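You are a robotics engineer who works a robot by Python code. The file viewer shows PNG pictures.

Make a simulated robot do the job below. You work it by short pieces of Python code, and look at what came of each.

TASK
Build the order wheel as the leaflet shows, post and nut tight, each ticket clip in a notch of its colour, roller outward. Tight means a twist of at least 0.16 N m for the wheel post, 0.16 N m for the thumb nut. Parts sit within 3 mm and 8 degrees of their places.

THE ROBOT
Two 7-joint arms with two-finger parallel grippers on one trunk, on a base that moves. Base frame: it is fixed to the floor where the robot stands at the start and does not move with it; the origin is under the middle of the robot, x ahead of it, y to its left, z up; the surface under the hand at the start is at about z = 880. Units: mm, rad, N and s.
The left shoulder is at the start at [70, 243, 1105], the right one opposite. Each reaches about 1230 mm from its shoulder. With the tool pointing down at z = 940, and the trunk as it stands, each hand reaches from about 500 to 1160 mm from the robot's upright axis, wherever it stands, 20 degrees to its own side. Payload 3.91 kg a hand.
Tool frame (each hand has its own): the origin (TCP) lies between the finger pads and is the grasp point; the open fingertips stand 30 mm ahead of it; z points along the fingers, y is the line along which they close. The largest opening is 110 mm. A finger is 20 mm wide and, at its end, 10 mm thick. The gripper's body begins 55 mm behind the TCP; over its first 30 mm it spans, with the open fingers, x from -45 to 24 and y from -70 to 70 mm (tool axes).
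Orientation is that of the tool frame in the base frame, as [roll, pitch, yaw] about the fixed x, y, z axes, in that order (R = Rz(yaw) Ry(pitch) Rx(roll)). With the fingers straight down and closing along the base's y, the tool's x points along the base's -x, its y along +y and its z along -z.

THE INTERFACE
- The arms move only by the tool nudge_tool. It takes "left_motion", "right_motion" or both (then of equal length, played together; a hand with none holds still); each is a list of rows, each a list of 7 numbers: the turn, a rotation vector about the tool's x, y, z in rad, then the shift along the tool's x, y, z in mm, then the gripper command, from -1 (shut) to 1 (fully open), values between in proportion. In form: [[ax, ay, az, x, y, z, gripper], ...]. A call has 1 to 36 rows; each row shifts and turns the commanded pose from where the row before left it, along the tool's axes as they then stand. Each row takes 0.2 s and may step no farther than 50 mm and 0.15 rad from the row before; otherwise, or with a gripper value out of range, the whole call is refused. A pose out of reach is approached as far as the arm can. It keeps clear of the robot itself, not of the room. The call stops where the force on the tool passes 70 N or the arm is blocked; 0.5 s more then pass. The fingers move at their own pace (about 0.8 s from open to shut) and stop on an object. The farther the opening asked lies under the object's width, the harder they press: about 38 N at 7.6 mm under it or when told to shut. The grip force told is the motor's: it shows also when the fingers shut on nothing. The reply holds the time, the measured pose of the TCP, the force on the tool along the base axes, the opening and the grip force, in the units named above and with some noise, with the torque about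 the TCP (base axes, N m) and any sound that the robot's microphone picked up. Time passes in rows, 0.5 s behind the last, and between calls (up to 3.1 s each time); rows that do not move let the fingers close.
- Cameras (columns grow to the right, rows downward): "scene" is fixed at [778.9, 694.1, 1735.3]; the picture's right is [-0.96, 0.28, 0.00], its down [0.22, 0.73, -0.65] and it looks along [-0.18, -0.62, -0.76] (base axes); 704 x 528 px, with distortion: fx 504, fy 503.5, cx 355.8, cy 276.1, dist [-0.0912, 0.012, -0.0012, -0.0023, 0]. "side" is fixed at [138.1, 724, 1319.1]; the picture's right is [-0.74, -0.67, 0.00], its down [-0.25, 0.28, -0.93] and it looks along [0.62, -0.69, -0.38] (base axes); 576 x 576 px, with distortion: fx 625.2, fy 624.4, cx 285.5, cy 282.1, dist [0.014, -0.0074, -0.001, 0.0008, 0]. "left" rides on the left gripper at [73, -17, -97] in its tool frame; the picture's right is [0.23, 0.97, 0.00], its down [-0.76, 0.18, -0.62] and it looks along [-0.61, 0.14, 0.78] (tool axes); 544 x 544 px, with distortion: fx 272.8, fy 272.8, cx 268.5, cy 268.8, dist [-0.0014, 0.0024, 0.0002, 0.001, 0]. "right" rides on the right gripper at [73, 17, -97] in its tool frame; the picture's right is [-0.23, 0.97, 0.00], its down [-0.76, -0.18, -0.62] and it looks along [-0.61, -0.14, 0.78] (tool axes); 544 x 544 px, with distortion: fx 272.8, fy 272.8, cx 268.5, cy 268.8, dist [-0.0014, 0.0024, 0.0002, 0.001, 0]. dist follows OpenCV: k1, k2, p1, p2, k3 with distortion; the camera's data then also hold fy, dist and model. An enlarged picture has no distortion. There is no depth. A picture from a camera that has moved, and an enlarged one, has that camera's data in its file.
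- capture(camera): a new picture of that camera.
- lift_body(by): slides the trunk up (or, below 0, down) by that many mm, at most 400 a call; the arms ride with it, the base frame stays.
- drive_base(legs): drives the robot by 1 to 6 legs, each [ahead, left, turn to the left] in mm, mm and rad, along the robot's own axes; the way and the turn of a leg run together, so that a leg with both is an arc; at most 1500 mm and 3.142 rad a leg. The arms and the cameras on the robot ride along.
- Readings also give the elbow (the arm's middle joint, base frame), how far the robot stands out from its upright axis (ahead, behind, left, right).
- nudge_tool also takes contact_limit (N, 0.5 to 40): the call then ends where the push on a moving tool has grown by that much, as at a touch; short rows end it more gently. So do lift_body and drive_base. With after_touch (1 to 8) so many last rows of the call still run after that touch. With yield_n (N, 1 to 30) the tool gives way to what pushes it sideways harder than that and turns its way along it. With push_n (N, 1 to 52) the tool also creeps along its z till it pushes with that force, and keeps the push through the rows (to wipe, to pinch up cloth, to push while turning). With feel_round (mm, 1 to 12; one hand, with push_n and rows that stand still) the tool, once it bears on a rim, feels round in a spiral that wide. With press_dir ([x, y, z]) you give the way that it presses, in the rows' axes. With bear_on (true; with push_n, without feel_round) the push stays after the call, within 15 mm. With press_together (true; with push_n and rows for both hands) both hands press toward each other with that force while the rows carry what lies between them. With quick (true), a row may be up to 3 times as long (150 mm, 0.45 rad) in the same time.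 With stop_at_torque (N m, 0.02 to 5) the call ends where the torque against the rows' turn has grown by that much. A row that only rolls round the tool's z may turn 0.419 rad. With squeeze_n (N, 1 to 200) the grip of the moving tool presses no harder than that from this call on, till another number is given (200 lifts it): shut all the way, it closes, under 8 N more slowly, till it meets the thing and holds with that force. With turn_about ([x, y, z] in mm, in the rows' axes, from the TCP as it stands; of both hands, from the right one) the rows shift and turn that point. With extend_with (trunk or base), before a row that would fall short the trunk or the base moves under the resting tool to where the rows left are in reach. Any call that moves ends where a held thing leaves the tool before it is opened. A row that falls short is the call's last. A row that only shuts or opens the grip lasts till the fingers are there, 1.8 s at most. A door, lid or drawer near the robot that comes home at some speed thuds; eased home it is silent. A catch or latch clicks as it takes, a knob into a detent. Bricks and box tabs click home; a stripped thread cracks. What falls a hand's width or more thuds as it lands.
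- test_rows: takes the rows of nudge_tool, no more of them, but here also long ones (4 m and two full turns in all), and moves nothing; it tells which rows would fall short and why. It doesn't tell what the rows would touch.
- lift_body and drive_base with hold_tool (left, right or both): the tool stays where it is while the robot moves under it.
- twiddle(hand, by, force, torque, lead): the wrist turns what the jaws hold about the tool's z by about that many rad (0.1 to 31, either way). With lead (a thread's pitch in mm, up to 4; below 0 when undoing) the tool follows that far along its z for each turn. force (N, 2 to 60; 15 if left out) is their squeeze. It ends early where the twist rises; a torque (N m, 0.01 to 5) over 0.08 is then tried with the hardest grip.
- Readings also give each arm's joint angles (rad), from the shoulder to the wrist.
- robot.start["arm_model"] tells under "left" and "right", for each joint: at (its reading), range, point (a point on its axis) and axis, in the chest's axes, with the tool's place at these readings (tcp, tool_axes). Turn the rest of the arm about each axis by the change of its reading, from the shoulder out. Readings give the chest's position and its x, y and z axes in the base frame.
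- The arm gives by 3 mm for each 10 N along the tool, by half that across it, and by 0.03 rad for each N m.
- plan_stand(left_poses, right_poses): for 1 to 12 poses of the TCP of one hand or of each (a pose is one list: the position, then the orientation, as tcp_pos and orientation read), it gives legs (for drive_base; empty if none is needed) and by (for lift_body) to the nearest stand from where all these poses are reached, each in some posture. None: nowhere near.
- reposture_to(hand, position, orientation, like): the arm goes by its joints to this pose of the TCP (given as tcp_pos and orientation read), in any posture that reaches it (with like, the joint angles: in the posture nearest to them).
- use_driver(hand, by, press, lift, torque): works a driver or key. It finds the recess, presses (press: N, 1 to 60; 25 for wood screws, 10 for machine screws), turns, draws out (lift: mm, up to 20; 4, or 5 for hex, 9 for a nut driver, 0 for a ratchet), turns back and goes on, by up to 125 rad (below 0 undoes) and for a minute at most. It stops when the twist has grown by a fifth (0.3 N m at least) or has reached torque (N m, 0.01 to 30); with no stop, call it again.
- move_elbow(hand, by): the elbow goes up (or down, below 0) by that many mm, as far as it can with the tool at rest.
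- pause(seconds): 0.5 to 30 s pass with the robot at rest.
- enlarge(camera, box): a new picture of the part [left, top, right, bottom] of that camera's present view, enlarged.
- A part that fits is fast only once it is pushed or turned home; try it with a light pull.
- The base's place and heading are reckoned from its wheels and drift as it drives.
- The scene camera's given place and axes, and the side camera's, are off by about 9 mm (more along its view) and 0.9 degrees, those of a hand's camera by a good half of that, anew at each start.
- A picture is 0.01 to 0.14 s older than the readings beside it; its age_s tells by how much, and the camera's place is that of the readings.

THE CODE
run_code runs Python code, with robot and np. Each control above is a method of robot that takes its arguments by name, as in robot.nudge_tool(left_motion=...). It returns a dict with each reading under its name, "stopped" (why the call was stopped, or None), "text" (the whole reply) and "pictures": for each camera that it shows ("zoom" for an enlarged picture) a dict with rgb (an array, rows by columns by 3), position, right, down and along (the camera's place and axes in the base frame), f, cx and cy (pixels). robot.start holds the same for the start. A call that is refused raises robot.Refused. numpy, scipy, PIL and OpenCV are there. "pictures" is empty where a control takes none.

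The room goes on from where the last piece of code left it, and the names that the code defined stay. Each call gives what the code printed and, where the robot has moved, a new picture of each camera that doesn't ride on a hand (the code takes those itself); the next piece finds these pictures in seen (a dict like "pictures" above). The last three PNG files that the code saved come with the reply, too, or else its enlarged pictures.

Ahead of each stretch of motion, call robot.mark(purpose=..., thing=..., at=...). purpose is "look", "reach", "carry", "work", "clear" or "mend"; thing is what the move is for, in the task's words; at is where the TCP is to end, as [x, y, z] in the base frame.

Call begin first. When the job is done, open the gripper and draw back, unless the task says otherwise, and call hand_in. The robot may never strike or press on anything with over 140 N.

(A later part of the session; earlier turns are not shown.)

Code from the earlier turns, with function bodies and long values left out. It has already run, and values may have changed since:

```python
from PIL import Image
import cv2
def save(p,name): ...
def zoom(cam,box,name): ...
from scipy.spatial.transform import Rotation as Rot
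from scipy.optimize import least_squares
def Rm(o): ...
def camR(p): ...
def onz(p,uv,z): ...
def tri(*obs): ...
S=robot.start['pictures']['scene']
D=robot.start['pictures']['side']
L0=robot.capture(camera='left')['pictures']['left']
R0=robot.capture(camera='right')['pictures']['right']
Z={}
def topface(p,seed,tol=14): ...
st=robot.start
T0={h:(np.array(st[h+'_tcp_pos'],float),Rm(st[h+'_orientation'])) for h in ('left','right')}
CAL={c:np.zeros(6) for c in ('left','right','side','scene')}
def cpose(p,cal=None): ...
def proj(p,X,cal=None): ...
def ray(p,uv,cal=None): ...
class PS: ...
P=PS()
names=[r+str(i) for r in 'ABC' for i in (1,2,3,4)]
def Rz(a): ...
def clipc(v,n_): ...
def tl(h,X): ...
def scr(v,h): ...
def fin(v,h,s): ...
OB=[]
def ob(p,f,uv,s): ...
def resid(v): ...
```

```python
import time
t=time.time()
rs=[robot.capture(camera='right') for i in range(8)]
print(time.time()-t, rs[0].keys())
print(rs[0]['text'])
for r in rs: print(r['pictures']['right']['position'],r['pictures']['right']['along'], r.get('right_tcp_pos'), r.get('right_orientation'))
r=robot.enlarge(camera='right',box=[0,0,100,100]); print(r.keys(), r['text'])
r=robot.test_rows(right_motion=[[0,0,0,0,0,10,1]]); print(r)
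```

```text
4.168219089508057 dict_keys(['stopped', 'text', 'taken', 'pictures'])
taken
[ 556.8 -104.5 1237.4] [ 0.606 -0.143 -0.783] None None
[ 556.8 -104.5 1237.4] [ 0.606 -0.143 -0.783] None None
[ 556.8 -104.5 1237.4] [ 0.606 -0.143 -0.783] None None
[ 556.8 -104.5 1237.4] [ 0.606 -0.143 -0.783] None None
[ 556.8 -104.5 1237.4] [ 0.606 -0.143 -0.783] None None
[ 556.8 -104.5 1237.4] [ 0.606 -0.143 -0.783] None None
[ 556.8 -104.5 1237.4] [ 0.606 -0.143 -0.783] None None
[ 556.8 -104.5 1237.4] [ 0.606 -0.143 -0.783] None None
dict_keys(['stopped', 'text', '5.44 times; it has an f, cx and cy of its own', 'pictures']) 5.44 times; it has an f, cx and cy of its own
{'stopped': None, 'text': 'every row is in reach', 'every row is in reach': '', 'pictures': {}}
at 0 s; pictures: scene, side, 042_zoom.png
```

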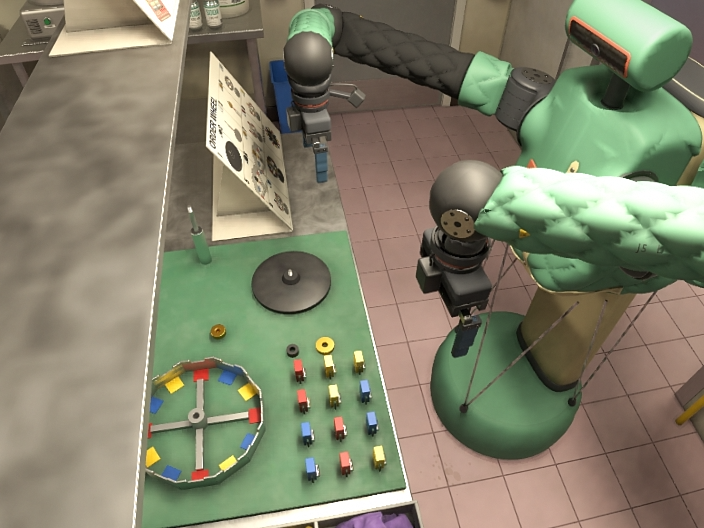

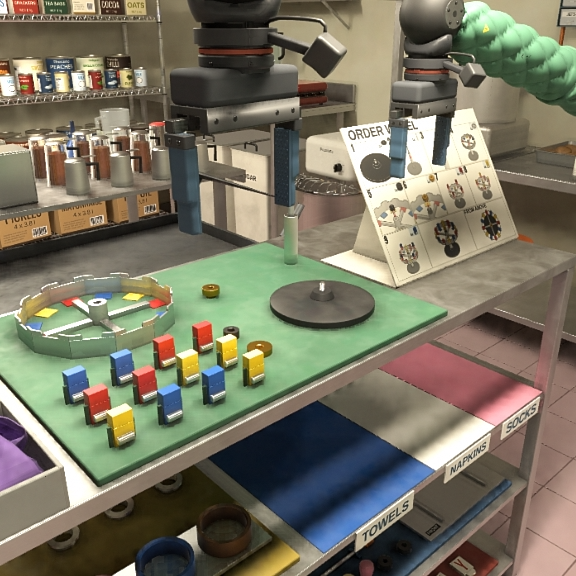

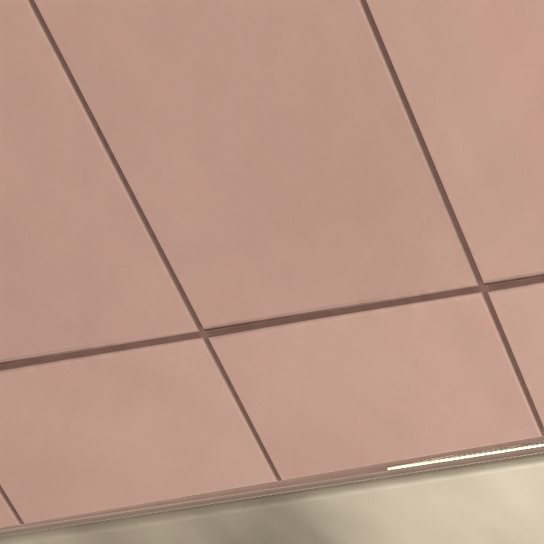

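```python
from scipy.ndimage import map_coordinates, gaussian_filter, gaussian_filter1d
def zoom(cam,box,name=None):
    r=robot.enlarge(camera=cam,box=[int(round(b)) for b in box]); p=r['pictures']['zoom']; p['cam']=cam
    if name: save(p,name)
    return p
def cap(cam,name=None):
    p=robot.capture(camera=cam)['pictures'][cam]; p['cam']=cam
    if name: save(p,name)
    return p
def zat(cam,X,half,name=None,p0=None):
    p0=p0 or cap(cam); u,v=proj(p0,X)[0]; H,W=p0['rgb'].shape[:2]; hx=half*W/H
    u=min(max(u,hx),W-hx); v=min(max(v,half),H-half)
    return zoom(cam,[u-hx,v-half,u+hx,v+half],name)
def circ(c,r,a0=0,a1=2*np.pi,n=36,R=None):
    a=np.linspace(a0,a1,n); q=np.c_[r*np.cos(a),r*np.sin(a),0*a]
    return np.array(c,float)+(q if R is None else q@R.T)
def arc(p,c,r,side,n=16,span=1.45,R=None):
    d=np.array(p['position'])-np.array(c)
    if R is not None: d=R.T@d
    a=np.arctan2(d[1],d[0])+(0 if side=='near' else np.pi); return circ(c,r,a-span,a+span,n,R)
def seg(a,b,n=6,m=.12): t=np.linspace(m,1-m,n)[:,None]; return np.array(a,float)*(1-t)+np.array(b,float)*t
def sil(p,a,b,r,s,n=8,m=.08):
    a=np.array(a,float);b=np.array(b,float);ax=(b-a)/np.linalg.norm(b-a);d=np.array(p['position'])-a;d-=ax*(d@ax);L=np.linalg.norm(d);d/=L
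    k=r/L;o=r*(k*d+s*np.sqrt(1-k*k)*np.cross(ax,d)); return seg(a+o,b+o,n,m)
def findedges(p,uv,w,minG=2.5):
    if '_f' not in p: p['_f']=gaussian_filter(np.sqrt(p['rgb'].astype(float)*255),(0.7,0.7,0))
    im=p['_f'];t=np.gradient(uv,axis=0);t/=np.linalg.norm(t,axis=1)[:,None]+1e-9;nr=np.c_[-t[:,1],t[:,0]]
    s=np.arange(-w-1,w+1.01,.25);k=np.arange(-2,2.1,1.)
    q=uv[:,None,None,:]+s[None,:,None,None]*nr[:,None,None,:]+k[None,None,:,None]*t[:,None,None,:]
    pr=np.stack([map_coordinates(im[...,c],[q[...,1],q[...,0]],order=1,mode='nearest') for c in range(3)],-1).mean(2)
    g=np.linalg.norm(np.gradient(gaussian_filter1d(pr,2,axis=1),.25,axis=1),axis=2)
    gw=g*np.exp(-.5*(s/(w*.9))**2); gw[:,:4]=0; gw[:,-4:]=0
    i=gw.argmax(1);ar=np.arange(len(i));ok=(g[ar,i]>minG)&(i>4)&(i<len(s)-5)
    H,W=im.shape[:2]; ok&=(uv[:,0]>3)&(uv[:,0]<W-4)&(uv[:,1]>3)&(uv[:,1]<H-4)
    return uv+s[i][:,None]*nr,nr,ok
def calof(v): return {c:v.get(c,CAL[c]) for c in CAL}
def edgefit(P,curves,keys,ws=(8,5,3),extra=None,sig=1.0):
    for w in ws:
        F=[findedges(p,proj(p,f(P.v),calof(P.v)),w) for p,f in curves]
        def fun(v):
            c=calof(v); r=[(((proj(p,f(v),c)-e)*n).sum(1)/sig)[ok] for (p,f),(e,n,ok) in zip(curves,F)]
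            return np.concatenate(r+([extra(v)] if extra else []))
        res=P.solve(fun,keys,loss='cauchy',max_nfev=25)
    r=fun(P.v); return F,float(np.median(np.abs(r))*sig),len(r)
def overlay(p,curves,v,name,F=None,sc=2):
    im=cv2.resize(np.ascontiguousarray(p['rgb']),None,fx=sc,fy=sc,interpolation=cv2.INTER_CUBIC)
    for j,(q,f) in enumerate(curves):
        if q is p:
            for u in proj(p,f(v),calof(v)):
                if np.abs(u).max()<5000: cv2.circle(im,tuple(int(x) for x in np.round(((u+.5)*sc-.5)*8)),12,(255,0,255),-1,cv2.LINE_AA,3)
    Image.fromarray(im).save(name)
for c in CAL: CAL[c]=P.v[c].copy()
Z['D_base']=zoom('side',[265,245,380,360]);Z['D_post']=zoom('side',[245,180,341,276])
Z['S_base']=zoom('scene',[228,235,356,331]);Z['S_post2']=zoom('scene',[140,190,260,280],'z1.png')
Z['D_nut']=zoom('side',[180,265,276,361]);Z['S_nut']=zoom('scene',[200,290,336,392],'z2.png')
Z['D_wheel']=zoom('side',[10,235,180,405]);Z['S_wheel']=zoom('scene',[105,350,297,494])
Z['L_base']=zoom('left',[0,125,130,255],'z3.png')
for k,uvs in dict(S_post=[(108,59),(133,144),(165,247)]).items():
    for uv in uvs: print([onz(Z[k],uv,z) for z in (890,990,1040,1050)])
```

```text
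[array([ 920.97 , -321.589,  890.   ]), array([ 904.445, -201.065,  990.   ]), array([ 896.182, -140.803, 1040.   ]), array([ 894.53, -128.75, 1050.  ])]
[array([ 910.229, -228.237,  890.   ]), array([ 894.973, -118.74 ,  990.   ]), array([ 887.345,  -63.992, 1040.   ]), array([ 885.819,  -53.042, 1050.   ])]
[array([ 897.36 , -125.409,  890.   ]), array([883.624, -28.059, 990.   ]), array([ 876.756,   20.616, 1040.   ]), array([ 875.382,   30.351, 1050.   ])]
at 0 s; pictures: z1.png, z2.png, z3.png
```

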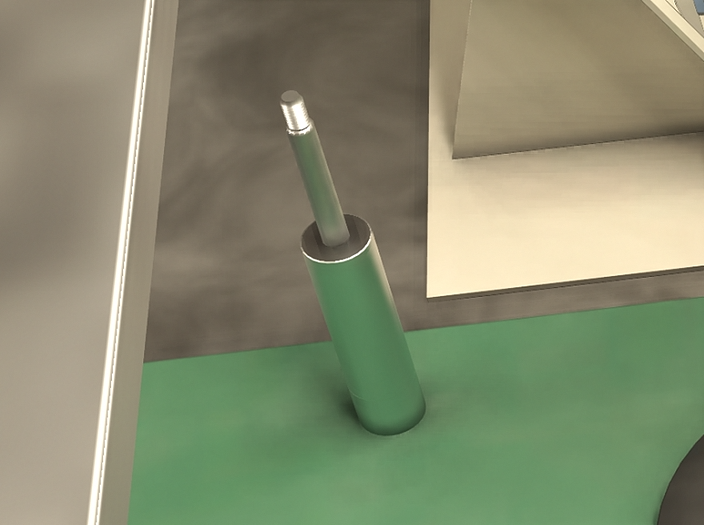

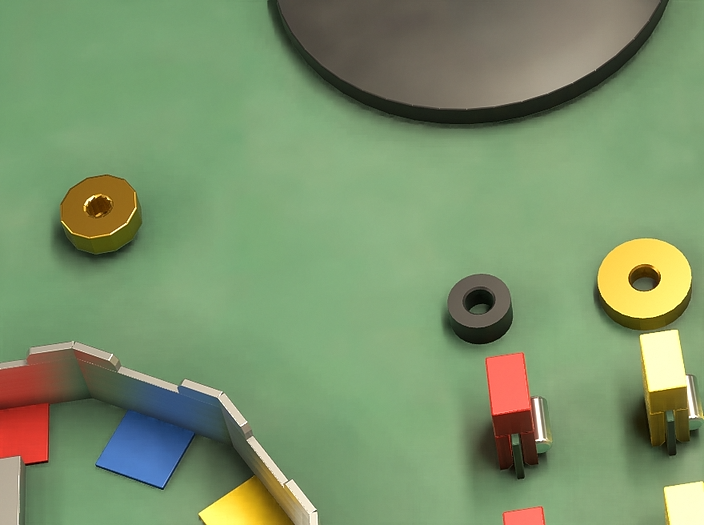

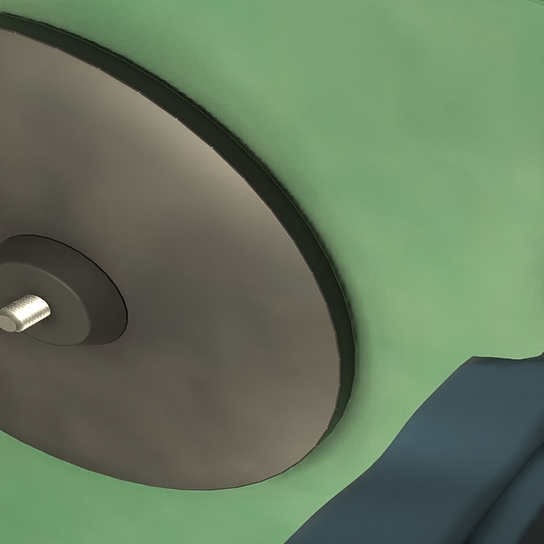

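```python
save(Z['D_base'],'z1.png');save(Z['D_wheel'],'z2.png');save(Z['S_wheel'],'z3.png')
print('stud',tri((Z['L_base'],(7,323)),(Z['S_post'],(460,281)),(D,(322.3,281.8))))
print('post top',onz(Z['S_post2'],(291,96),1050))
print('nut',tri((Z['S_nut'],(98,205)),(D,(210.8,287))))
print('hub',tri((S,(197,413)),(D,(97,302))))
```

```text
stud (array([720.369,  -4.467, 935.502]), [1.3, 0.4, 1.0])
post top [ 895.298 -130.97  1050.   ]
nut (array([887.448,  87.631, 908.816]), [0.0, 0.0])
hub (array([939.535, 268.259, 927.206]), [2.2, 2.2])
at 0 s; pictures: z1.png, z2.png, z3.png
```

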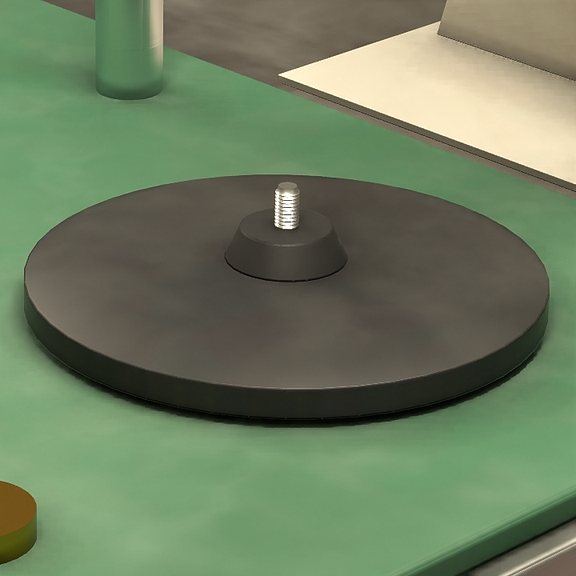

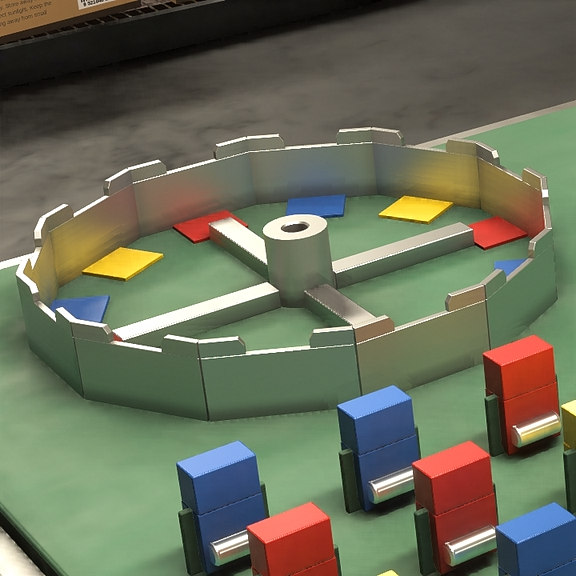

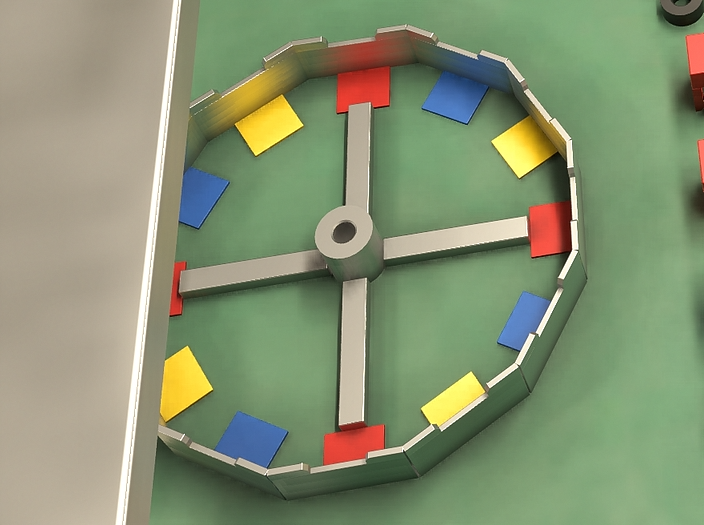

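```python
def rad(p,c,uv): q=onz(p,uv,c[2]); return np.linalg.norm(q-c)
h=tri((Z['D_wheel'],(294,228)),(Z['S_wheel'],(343,231)));print('hub',h, rad(Z['S_wheel'],h[0],(315,237)),rad(Z['S_wheel'],h[0],(331,232)))
for a,b in [((207,419),(283,498)),((358,401),(418,475)),((491,360),(530,393))]:
    for b_ in [(283,498),(418,475),(530,393),(586,273)]: print(a,b_,tri((Z['D_wheel'],a),(Z['S_wheel'],b_)))
for z in (900,905,910):
    q=[onz(Z['D_base'],uv,z) for uv in [(24,285),(549,290),(288,389),(288,175)]];print(z,np.mean(q,0),np.linalg.norm(q[0]-q[1]))
```

```text
hub (array([941.906, 269.006, 925.141]), [0.4, 0.4]) 13.499270893890635 5.866446775391912
(207, 419) (283, 498) (array([998.344, 322.444, 813.754]), [25.1, 25.1])
(207, 419) (418, 475) (array([924.959, 352.127, 856.999]), [18.9, 18.9])
(207, 419) (530, 393) (array([867.194, 360.893, 893.232]), [0.0, 0.0])
(207, 419) (586, 273) (array([834.764, 349.829, 919.84 ]), [27.3, 27.3])
(358, 401) (283, 498) (array([989.718, 284.241, 796.927]), [58.1, 58.1])
(358, 401) (418, 475) (array([916.736, 316.643, 840.332]), [48.9, 48.9])
(358, 401) (530, 393) (array([861.136, 325.094, 873.525]), [27.4, 27.4])
(358, 401) (586, 273) (array([831.675, 310.97 , 895.323]), [1.8, 1.8])
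(491, 360) (283, 498) (array([968.237, 259.956, 808.857]), [91.2, 91.2])
(491, 360) (418, 475) (array([899.418, 292.238, 847.695]), [79.2, 79.2])
(491, 360) (530, 393) (array([848.384, 298.488, 874.45 ]), [55.7, 55.7])
(491, 360) (586, 273) (array([823.173, 280.149, 889.217]), [25.3, 25.3])
900 [723.63   -8.415 900.   ] 170.21373162243628
905 [716.67    0.303 905.   ] 168.17812932146538
910 [709.71    9.022 910.   ] 166.1425270204944
at 0 s; pictures: none, as the robot has not moved
```

```python
P.add('base',[720.5,-4.5,84.5,902,935.5]) # x y r ztop zstud
P.add('boss',[20,15,919,4]) # rbottom, rtop, ztop, rstud
P.add('post',[896,-127,12,994,5,1042,1052,4])
P.add('zm',[891.5])
P.add('wash',[690,172,900.7,16.5,5.5]);P.add('spac',[753.7,166.8,903.3,11,5.5]);P.add('nut',[887.4,87.6,908.8,14])
P.add('wheel',[941.9,269,-0.105,114.5,3,922,925,13.5,5.8]) # x y yaw apothem(outer) thick notchz hubz hubr holer
def C(v,k): return v[k][:3]
CV=[]
def cv_(p,f): CV.append((p,f))
bc=lambda v,z:np.r_[v['base'][:2],z]
for k in ('D_base','S_base'):
    p=Z[k]
    cv_(p,lambda v,p=p:arc(p,bc(v,v['base'][3]),v['base'][2],'far',30))
    cv_(p,lambda v,p=p:arc(p,bc(v,v['base'][3]),v['base'][2],'near',30))
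    for s in (-1,1): cv_(p,lambda v,p=p,s=s:sil(p,bc(v,v['boss'][2]+3),bc(v,v['base'][4]-1),v['boss'][3],s,5))
    cv_(p,lambda v,p=p:arc(p,bc(v,v['base'][4]),v['boss'][3]-.6,'far',5,.9))
    cv_(p,lambda v,p=p:arc(p,bc(v,v['boss'][2]),v['boss'][1],'near',10,1.2))
cv_(Z['R_base'],lambda v:circ(bc(v,v['base'][3]),v['base'][2],-2.0,-.1,20))
cv_(Z['R_base'],lambda v:circ(bc(v,v['base'][3]),v['base'][2],1.0,4.2,30))
cv_(Z['L_base'],lambda v:circ(bc(v,v['base'][3]),v['base'][2],-.2,3.0,30))
cv_(Z['L_base'],lambda v:circ(bc(v,v['boss'][2]),v['boss'][1],0.5,3.0,10))
pc=lambda v,z:np.r_[v['post'][:2],z]
for k in ('D_post','S_post2'):
    p=Z[k]
    for s in (-1,1): cv_(p,lambda v,p=p,s=s:sil(p,pc(v,v['zm'][0]+5),pc(v,v['post'][3]),v['post'][2],s,14))
    cv_(p,lambda v,p=p:arc(p,pc(v,v['post'][3]),v['post'][2]-.2,'near',10,1.2))
    cv_(p,lambda v,p=p:arc(p,pc(v,v['zm'][0]),v['post'][2]-.2,'near',10,1.2))
p=Z['S_post2']
for s in (-1,1): cv_(p,lambda v,p=p,s=s:sil(p,pc(v,v['post'][3]+12),pc(v,v['post'][5]),v['post'][4],s,10))
cv_(p,lambda v,p=p:arc(p,pc(v,v['post'][6]),v['post'][7]-.6,'far',5,.9))
cv_(p,lambda v,p=p:arc(p,pc(v,v['post'][5]),v['post'][4]-.3,'near',5,.9))
for s in (-1,1): cv_(p,lambda v,p=p,s=s:sil(p,pc(v,v['post'][5]+2),pc(v,v['post'][6]),v['post'][7],s,4))
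for o in ('wash','spac'):
    for k in ('D_c2','S_nut','R_base'):
        p=Z[k]
        cv_(p,lambda v,p=p,o=o:arc(p,C(v,o),v[o][3],'far',12))
        if k!='D_c2': 
            cv_(p,lambda v,p=p,o=o:arc(p,C(v,o),v[o][3],'near',12))
        cv_(p,lambda v,p=p,o=o:circ(C(v,o),v[o][4],n=12))
    cv_(Z['S_nut'],lambda v,o=o:arc(Z['S_nut'],np.r_[v[o][:2],v['zm']],v[o][3],'near',8,1.0))
for k in ('D_nut','S_nut'): cv_(Z[k],lambda v:circ(C(v,'nut'),v['nut'][3],n=30))
def wpt(w,i,r,t,z):
    a=w[2]+i*np.pi/6; return np.array([w[0]+r*np.cos(a)-t*np.sin(a),w[1]+r*np.sin(a)+t*np.cos(a),z])
T15=np.tan(np.pi/12)
for k in ('D_wheel','S_wheel'):
    p=Z[k]
    cv_(p,lambda v:circ(np.r_[v['wheel'][:2],v['wheel'][6]],v['wheel'][7],n=24))
    cv_(p,lambda v:circ(np.r_[v['wheel'][:2],v['wheel'][6]],v['wheel'][8],n=12))
for k,ii in (('D_wheel',(3,4,5,6)),('S_wheel',(2,3,4,5))):
    for i in ii: cv_(Z[k],lambda v,i=i:seg(wpt(v['wheel'],i,v['wheel'][3],-26,v['zm'][0]),wpt(v['wheel'],i,v['wheel'][3],26,v['zm'][0]),8))
for k,ii in (('D_wheel',(3,4,5)),('S_wheel',(3,4)),('L_clips',(5,6))):
    for i in ii: cv_(Z[k],lambda v,i=i:seg(wpt(v['wheel'],i,v['wheel'][3],v['wheel'][3]*T15,v['zm'][0]),wpt(v['wheel'],i,v['wheel'][3],v['wheel'][3]*T15,v['wheel'][5]),6))
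for k,ii in (('D_wheel',(9,10,11,0,4,5,6)),('S_wheel',(8,9,10,7,6,5,4,3,2)),('L_clips',(5,6,7))):
    for i in ii:
        cv_(Z[k],lambda v,i=i:seg(wpt(v['wheel'],i,v['wheel'][3],-10,v['wheel'][5]),wpt(v['wheel'],i,v['wheel'][3],10,v['wheel'][5]),5))
for k,ns in (('D_c1','C4 B4 A4 C3 B3'),('D_c2','C1 C2 B1 B2 A1 A2 A3'),('S_c',' '.join(names)),('L_clips',' '.join(names))):
    for n_ in ns.split():
        for e in range(4):
            if k=='L_clips' and e!=0 : continue
            cv_(Z[k],lambda v,n_=n_,e=e:seg(clipc(v,n_)[e],clipc(v,n_)[(e+1)%4],4,.2))
        if k=='L_clips':
            for e in ((0,1) if n_!='B1' else (0,)): cv_(Z[k],lambda v,n_=n_,e=e:seg(clipc(v,n_)[e],clipc(v,n_)[(3,2)[e]],3,.25))
OBk=[o for o in OB if o[0] in []] if False else OB[36:46]
ex=lambda v:np.concatenate([((proj(p,f(v),v)-uv)/s*2).ravel() for p,f,uv,s in OBk])
overlay(Z['D_wheel'],CV,P.v,'z1.png');overlay(Z['D_base'],CV,P.v,'z2.png');overlay(Z['S_post2'],CV,P.v,'z3.png')
```

```text
at 0 s; pictures: z1.png, z2.png, z3.png
```

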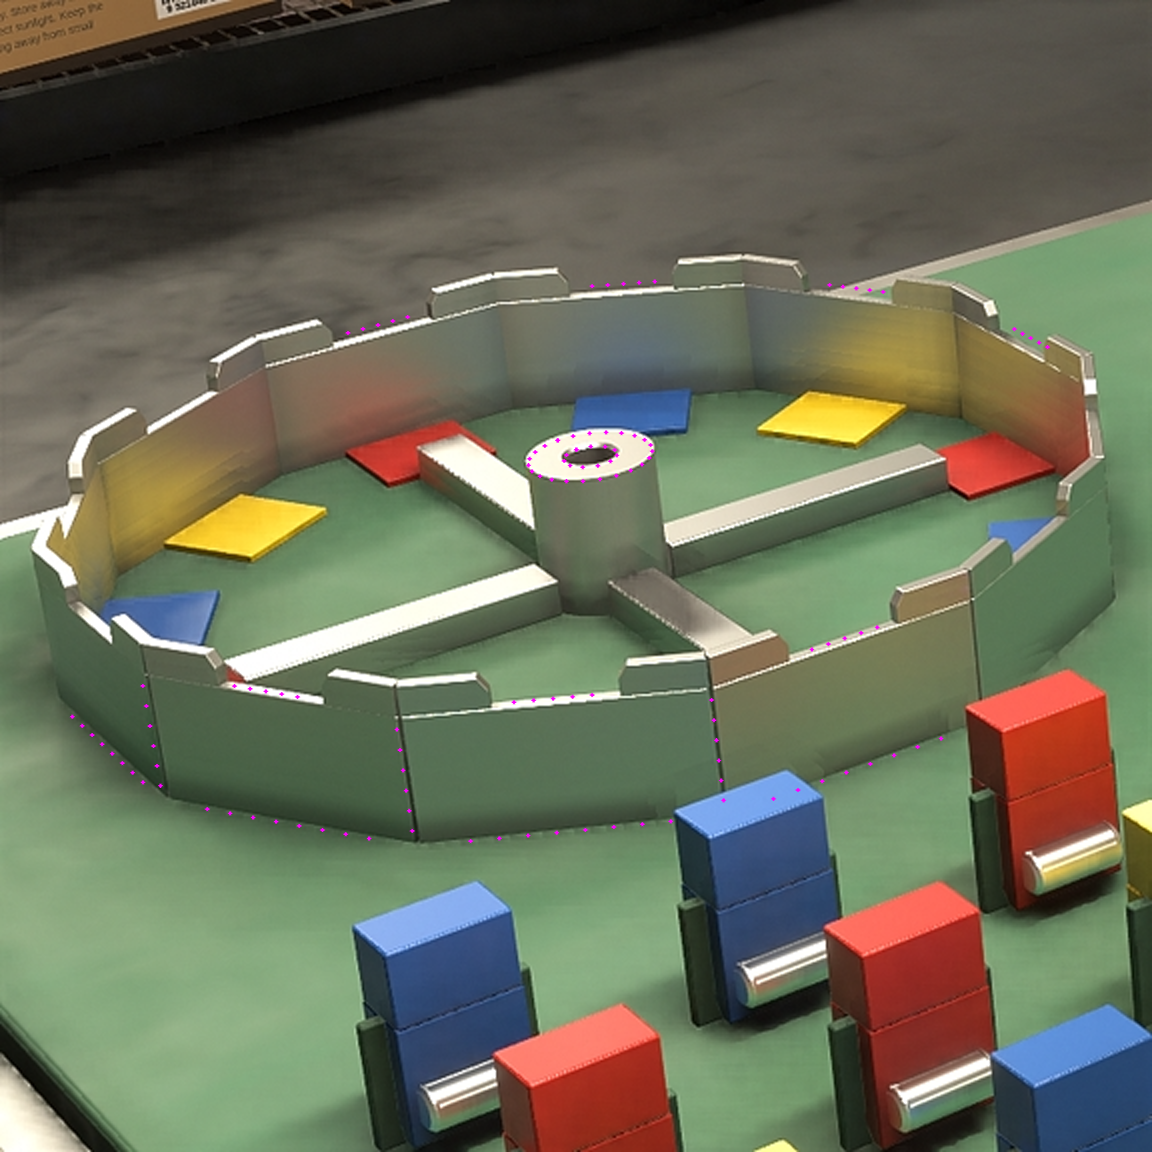

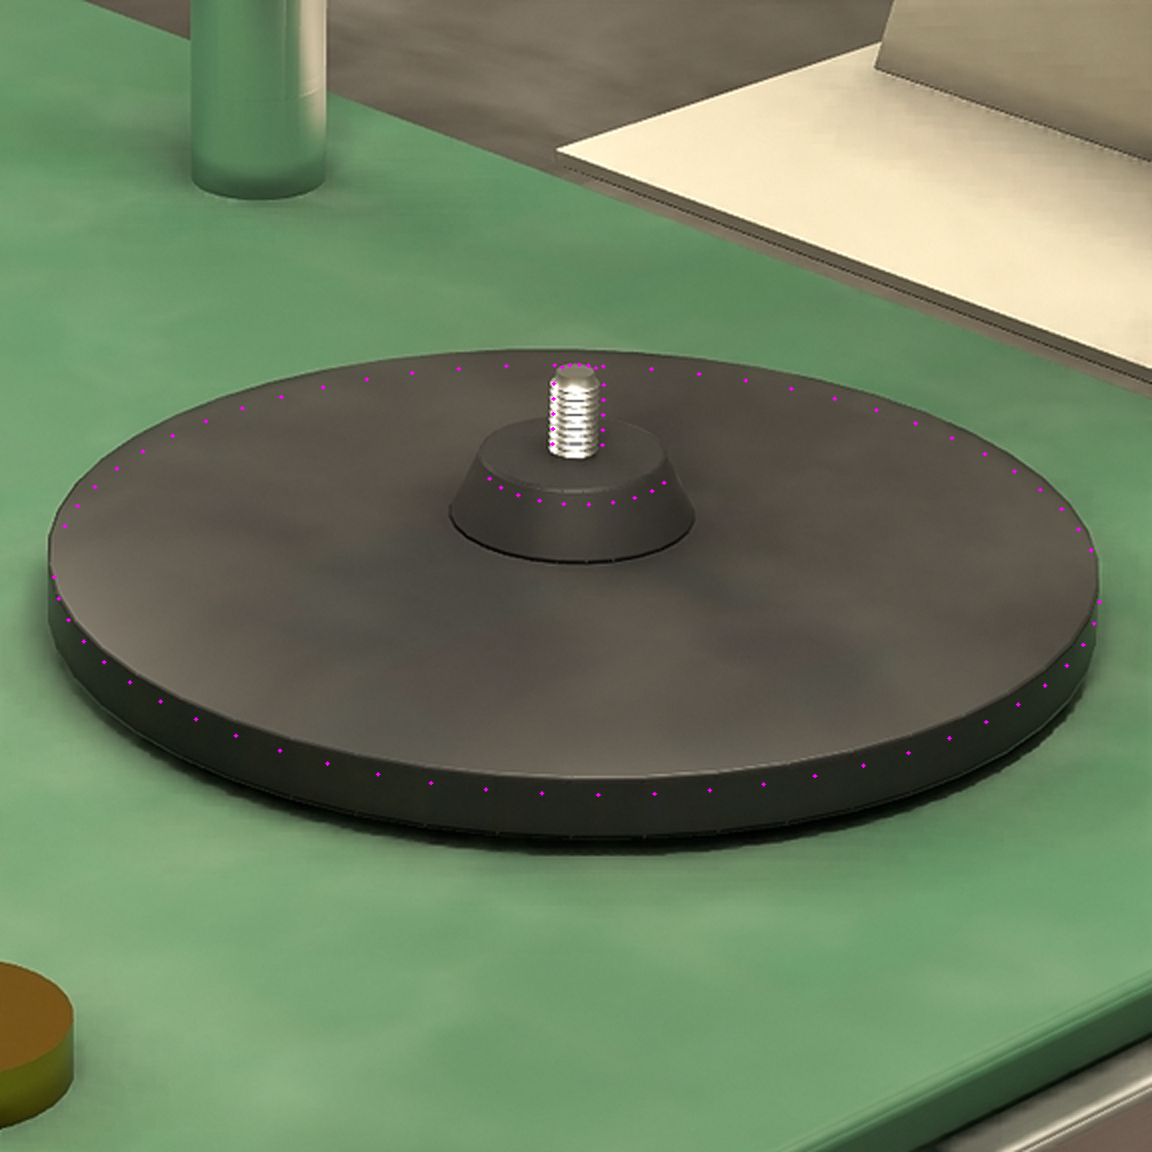

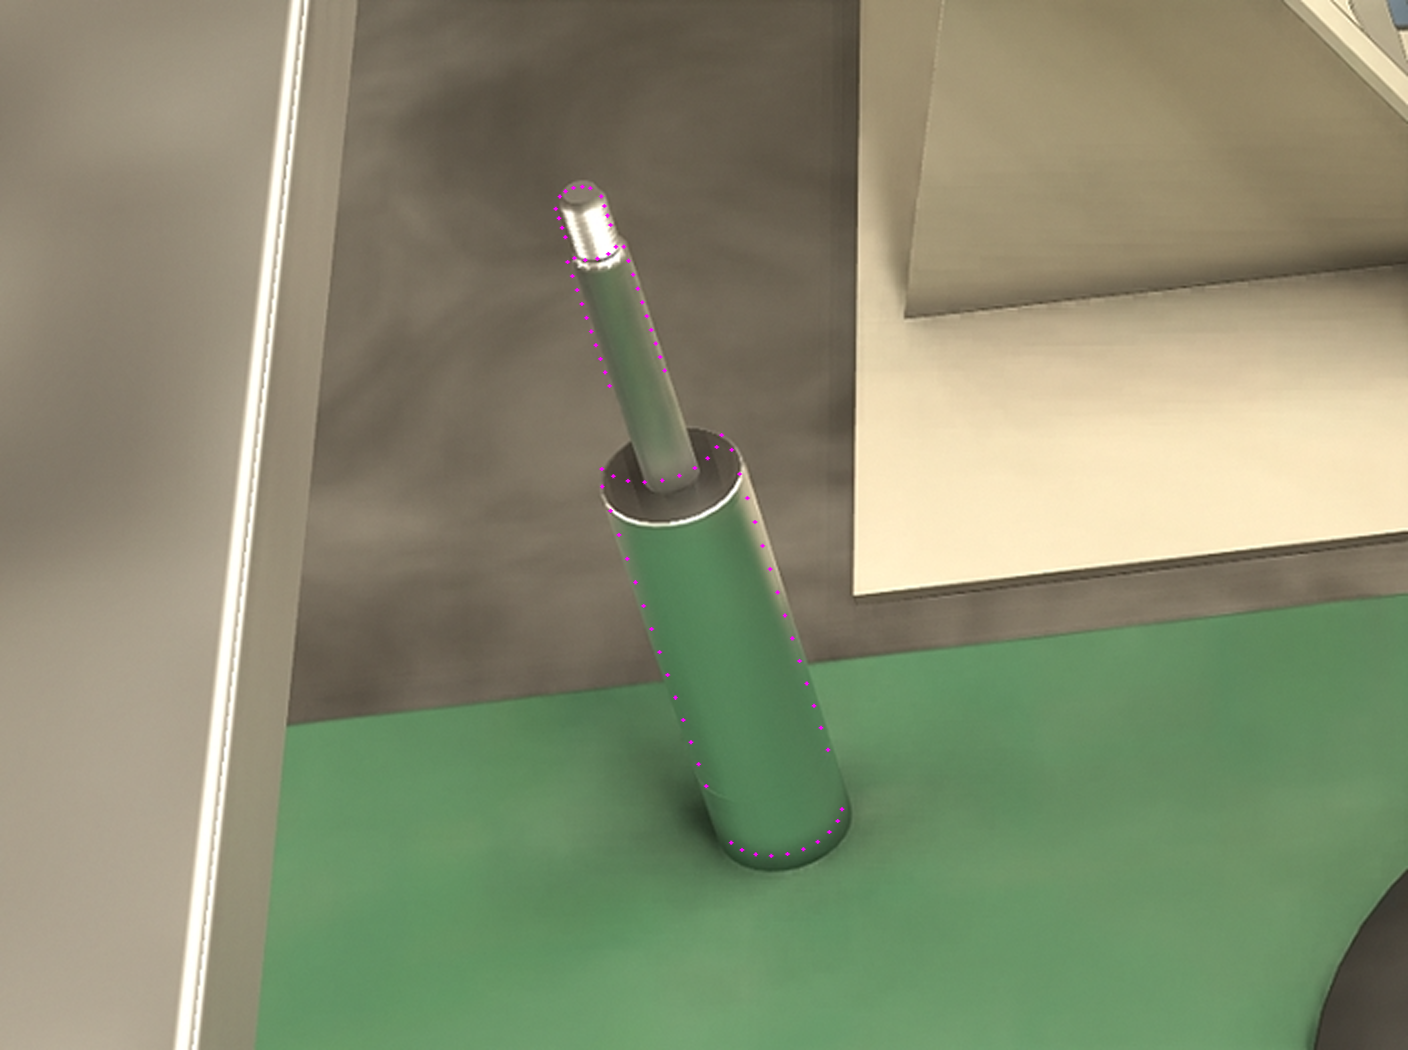

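```python
P.v['base'][:]=[721.3,-4,84.5,905,935.5];P.v['boss'][2]=921;P.v['post'][:]=[895.8,-124,12,988,5,1044,1054.5,4];P.v['wheel'][5]=921
keys=['side','scene','left','right','scr','fing','clip']+names+['base','boss','post','zm','wash','spac','nut','wheel']
P.pr['boss']=(P.v['boss'].copy(),np.array([1,5,5,2.]));P.pr['wheel']=(P.v['wheel'].copy(),np.array([9,9,1,9,.1,9,9,9,9.]))
t=time.time();F,m,n=edgefit(P,CV,keys,(9,6,4,3),ex);print(time.time()-t,m,n)
for k in keys: print(k,P.v[k],P.sd[k] if P.sd else '')
print(ex(P.v).round(1))
overlay(Z['S_wheel'],CV,P.v,'z1.png',sc=1);overlay(Z['L_clips'],CV,P.v,'z2.png');overlay(Z['S_post2'],CV,P.v,'z3.png',sc=1)
```

```text
code13:25: RuntimeWarning: invalid value encountered in sqrt
  k=r/L;o=r*(k*d+s*np.sqrt(1-k*k)*np.cross(ax,d)); return seg(a+o,b+o,n,m)
78.46893644332886 0.23482417528302374 1478
side [-0.156 -1.693  4.2    0.004  0.004  0.001] [0.498 0.702 1.044 0.    0.001 0.   ]
scene [-4.517  6.983 -2.741  0.002 -0.001  0.014] [0.875 1.181 1.414 0.001 0.001 0.001]
left [-5.238 -0.815  1.268  0.006 -0.002  0.012] [0.136 0.45  0.635 0.001 0.001 0.001]
right [-2.966  3.693 -7.492 -0.002 -0.005  0.003] [0.161 0.464 0.659 0.001 0.001 0.001]
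scr [ 23.159  45.974  25.232 -64.262] [0.201 0.171 0.119 0.716]
fing [ 9.683 56.002 30.024] [0.107 0.159 0.678]
clip [ 14.053  23.773 933.105  -0.094] [0.089 0.07  0.793 0.006]
A1 [639.04  234.413] [0.309 0.223]
A2 [645.312 296.155] [0.312 0.26 ]
A3 [651.554 357.87 ] [0.318 0.295]
A4 [657.876 419.577] [0.33  0.363]
B1 [694.752 228.726] [0.366 0.247]
B2 [701.01  290.444] [0.37  0.259]
B3 [707.223 352.225] [0.374 0.309]
B4 [713.419 413.835] [0.384 0.384]
C1 [750.47  223.007] [0.439 0.256]
C2 [756.757 284.697] [0.445 0.281]
C3 [762.89 346.58] [0.455 0.329]
C4 [769.124 408.339] [0.46  0.402]
base [720.301  -4.068  84.715 904.643 935.363] [0.403 0.32  0.119 0.8   0.796]
boss [ 20.     14.641 920.661   3.8  ] [1.    0.204 0.809 0.085]
post [ 894.175 -122.407   12.967  986.819    4.897 1042.983 1055.262    3.775] [0.67  0.443 0.052 0.777 0.083 0.816 0.799 0.129]
zm [891.385] [0.833]
wash [689.331 172.276 900.333  17.956   5.953] [0.356 0.259 0.82  0.071 0.146]
spac [752.526 167.129 903.031  12.005   5.296] [0.43  0.271 0.831 0.072 0.131]
nut [886.136  88.435 908.12   14.51 ] [0.623 0.346 0.827 0.105]
wheel [940.009 269.896  -0.102 113.325   3.    920.127 925.287  13.962   5.557] [0.676 0.354 0.002 0.193 0.1   0.82  0.82  0.096 0.213]
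[-0.2  0.5  0.3  1.3 -0.1 -0.3  0.1 -0.2  0.4 -0.6 -0.1  0.8  0.2  0.5 -0.2 -0.2  0.2  0.   0.1  0.2 -0.3  0.2  0.2  0.  -0.5  0.1  0.3  0.5  0.8
 -0.4 -0.  -0.2 -1.7 -0.5  0.6 -0.6 -0.2  0.6 -0.2  0.1 -0.7  0.1 -0.2 -0.5  1.4 -1.4 -0.4  0.2 -1.1  0.3 -0.1 -0.5 -3.4 -0.6 -0.3  0.1]
at 0 s; pictures: z1.png, z2.png, z3.png
```

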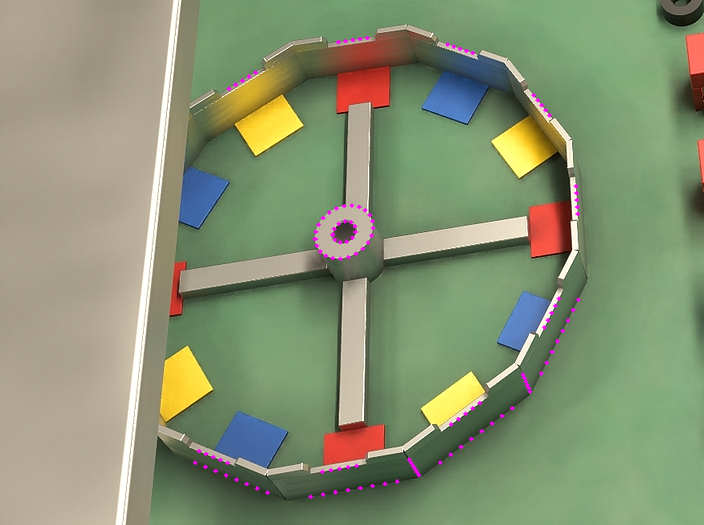

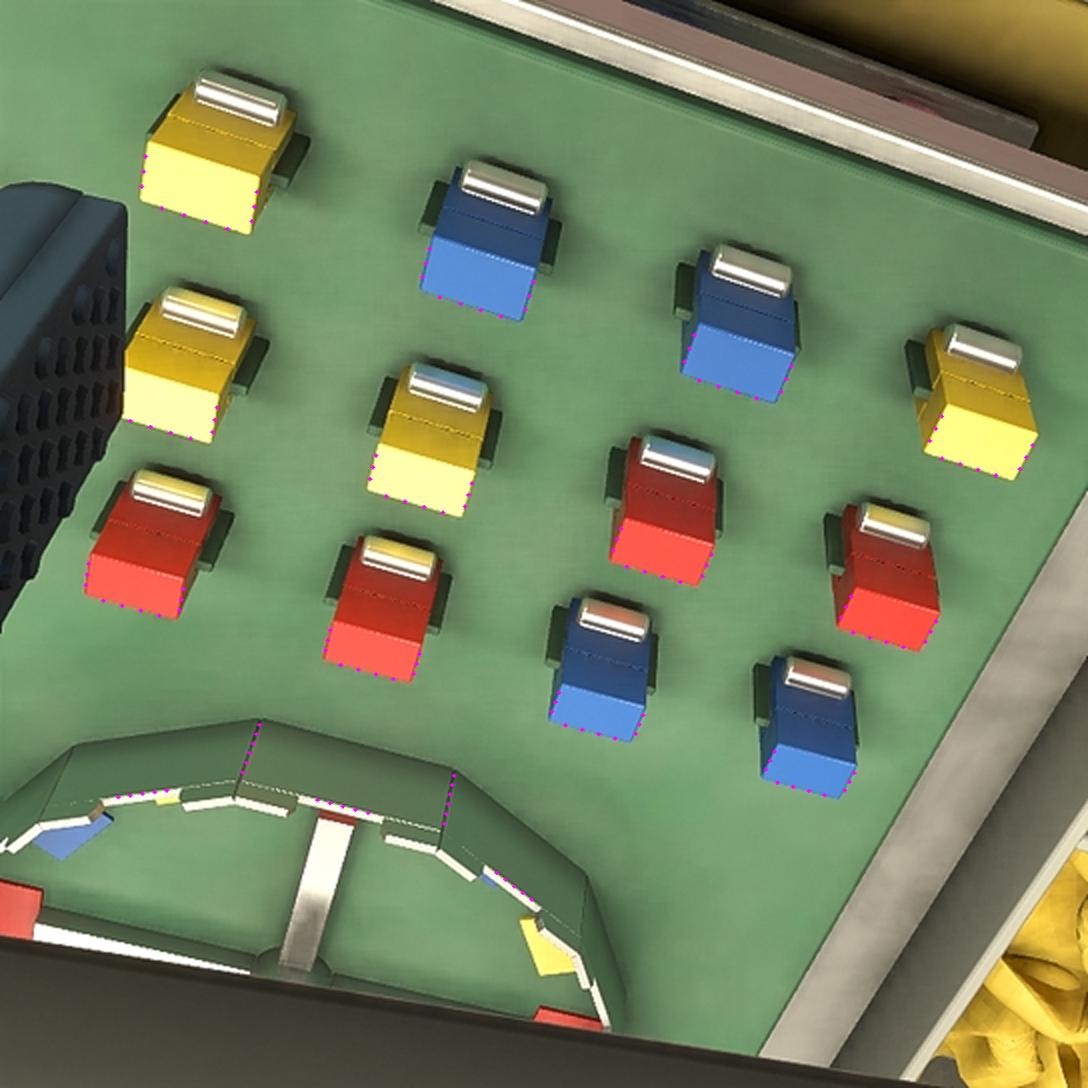

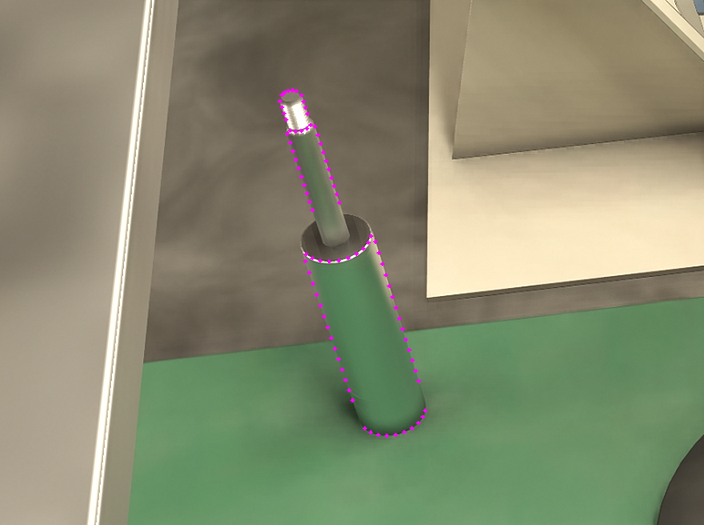

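```python
for c in CAL: CAL[c]=P.v[c].copy()
YAW=-0.102
uvw=lambda X:Rz(-YAW)@X
print('table front',[uvw(onz(D,uv,881)) for uv in [(574,254),(450,316)]])
print('table back',[uvw(onz(D,uv,881)) for uv in [(5,313),(270,238),(330,218)]])
print('mat back',[uvw(onz(D,uv,891)) for uv in [(5,318),(265,242.5)]])
for z in (1300,1350,1400,1450,1500):
    print(z,[uvw(onz(Z['S_top'],uv,z)).round() for uv in [(386,50),(335,500),(110,105),(3,297),(112,122),(357,105)]])
o,d=ray(Z['D_top'],(261,120));print('post ray',[uvw(o+d*t).round() for t in (1400,1500,1600,1700,1800)])
print('leaflet',tri((Z['S_top'],(428,305)),(Z['D_top'],(160,226))),tri((Z['S_top'],(433,122)),(Z['D_top'],(394,191))),tri((Z['S_top'],(590,463)),(Z['D_top'],(262,508))),tri((Z['S_top'],(440,480)),(Z['D_top'],(125,459))))
a=zoom('side',[340,0,460,120],'z1.png');b=zoom('scene',[100,0,300,150],'z2.png')
```

```text
table front [array([ 571.654, -512.739,  881.   ]), array([569.712, -76.328, 881.   ])]
table back [array([1061.195,  454.898,  881.   ]), array([1066.134, -118.65 ,  881.   ]), array([1085.018, -326.781,  881.   ])]
mat back [array([1019.816,  467.795,  891.   ]), array([1027.64 ,  -71.917,  891.   ])]
1300 [array([ 866., -361., 1300.]), array([ 867.,  335., 1300.]), array([1134., -266., 1300.]), array([1140.,   68., 1300.]), array([1124., -227., 1300.]), array([ 889., -228., 1300.])]
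1350 [array([ 848., -230., 1350.]), array([ 849.,  386., 1350.]), array([1085., -146., 1350.]), array([1090.,  150., 1350.]), array([1076., -111., 1350.]), array([ 868., -112., 1350.])]
1400 [array([ 830.,  -98., 1400.]), array([ 831.,  437., 1400.]), array([1036.,  -26., 1400.]), array([1040.,  232., 1400.]), array([1028.,    5., 1400.]), array([ 848.,    4., 1400.])]
1450 [array([ 812.,   33., 1450.]), array([ 813.,  488., 1450.]), array([ 987.,   95., 1450.]), array([ 991.,  314., 1450.]), array([ 980.,  120., 1450.]), array([ 827.,  120., 1450.])]
1500 [array([ 794.,  164., 1500.]), array([ 795.,  539., 1500.]), array([ 938.,  215., 1500.]), array([ 941.,  395., 1500.]), array([ 933.,  236., 1500.]), array([ 806.,  236., 1500.])]
post ray [array([ 937., -362., 1231.]), array([ 999., -440., 1225.]), array([1061., -519., 1218.]), array([1123., -597., 1212.]), array([1185., -675., 1206.])]
leaflet (array([ 834.776, -186.785, 1144.067]), [1.0, 1.0]) (array([ 791.818, -607.478, 1143.917]), [0.6, 0.6]) (array([ 685.212, -175.787,  880.983]), [0.7, 0.7]) (array([ 876.03 , -192.473,  882.403]), [0.9, 0.9])
at 0 s; pictures: z1.png, z2.png
```

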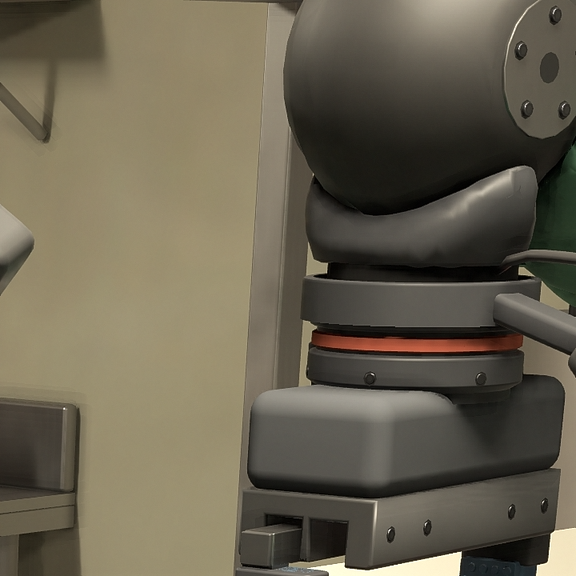

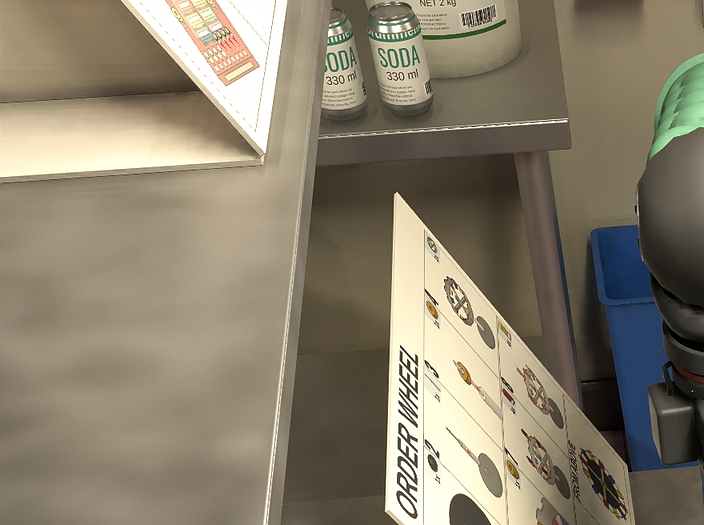

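```python
a=zoom('side',[340,0,460,120])
o,d=ray(a,(280,2));print([uvw(o+d*t).round() for t in (1500,1550,1600)])
def gridov(p,h,plane,val,name,T=None,r1=(-120,121),r2=(-260,41)):
    im=np.ascontiguousarray(p['rgb']).copy(); im=cv2.resize(im,None,fx=1.5,fy=1.5); t,R=T or T0[h]
    def pt(a,z):
        X=[a,val,z] if plane=='y' else [val,a,z]
        return tuple(int(x) for x in proj(p,t+R@np.array(X,float))[0]*1.5)
    for a_ in range(r1[0],r1[1],20):
        cv2.line(im,pt(a_,r2[0]),pt(a_,r2[1]),(255,255,0),1);cv2.putText(im,str(a_),pt(a_,r2[1]),0,.4,(255,255,255),1)
    for z in range(r2[0],r2[1],20):
        cv2.line(im,pt(r1[0],z),pt(r1[1],z),(255,255,0),1);cv2.putText(im,str(z),pt(r1[1],z),0,.4,(255,255,255),1)
    Image.fromarray(im).save(name)
a=zoom('scene',[190,0,450,195]);gridov(a,'right','y',0,'z1.png')
b=zoom('scene',[320,150,600,360]);gridov(b,'left','y',0,'z2.png')
c=zoom('side',[330,0,520,190]);gridov(c,'right','x',0,'z3.png')
```

```text
[array([1007., -437., 1363.]), array([1038., -476., 1364.]), array([1069., -515., 1365.])]
at 0 s; pictures: z1.png, z2.png, z3.png
```

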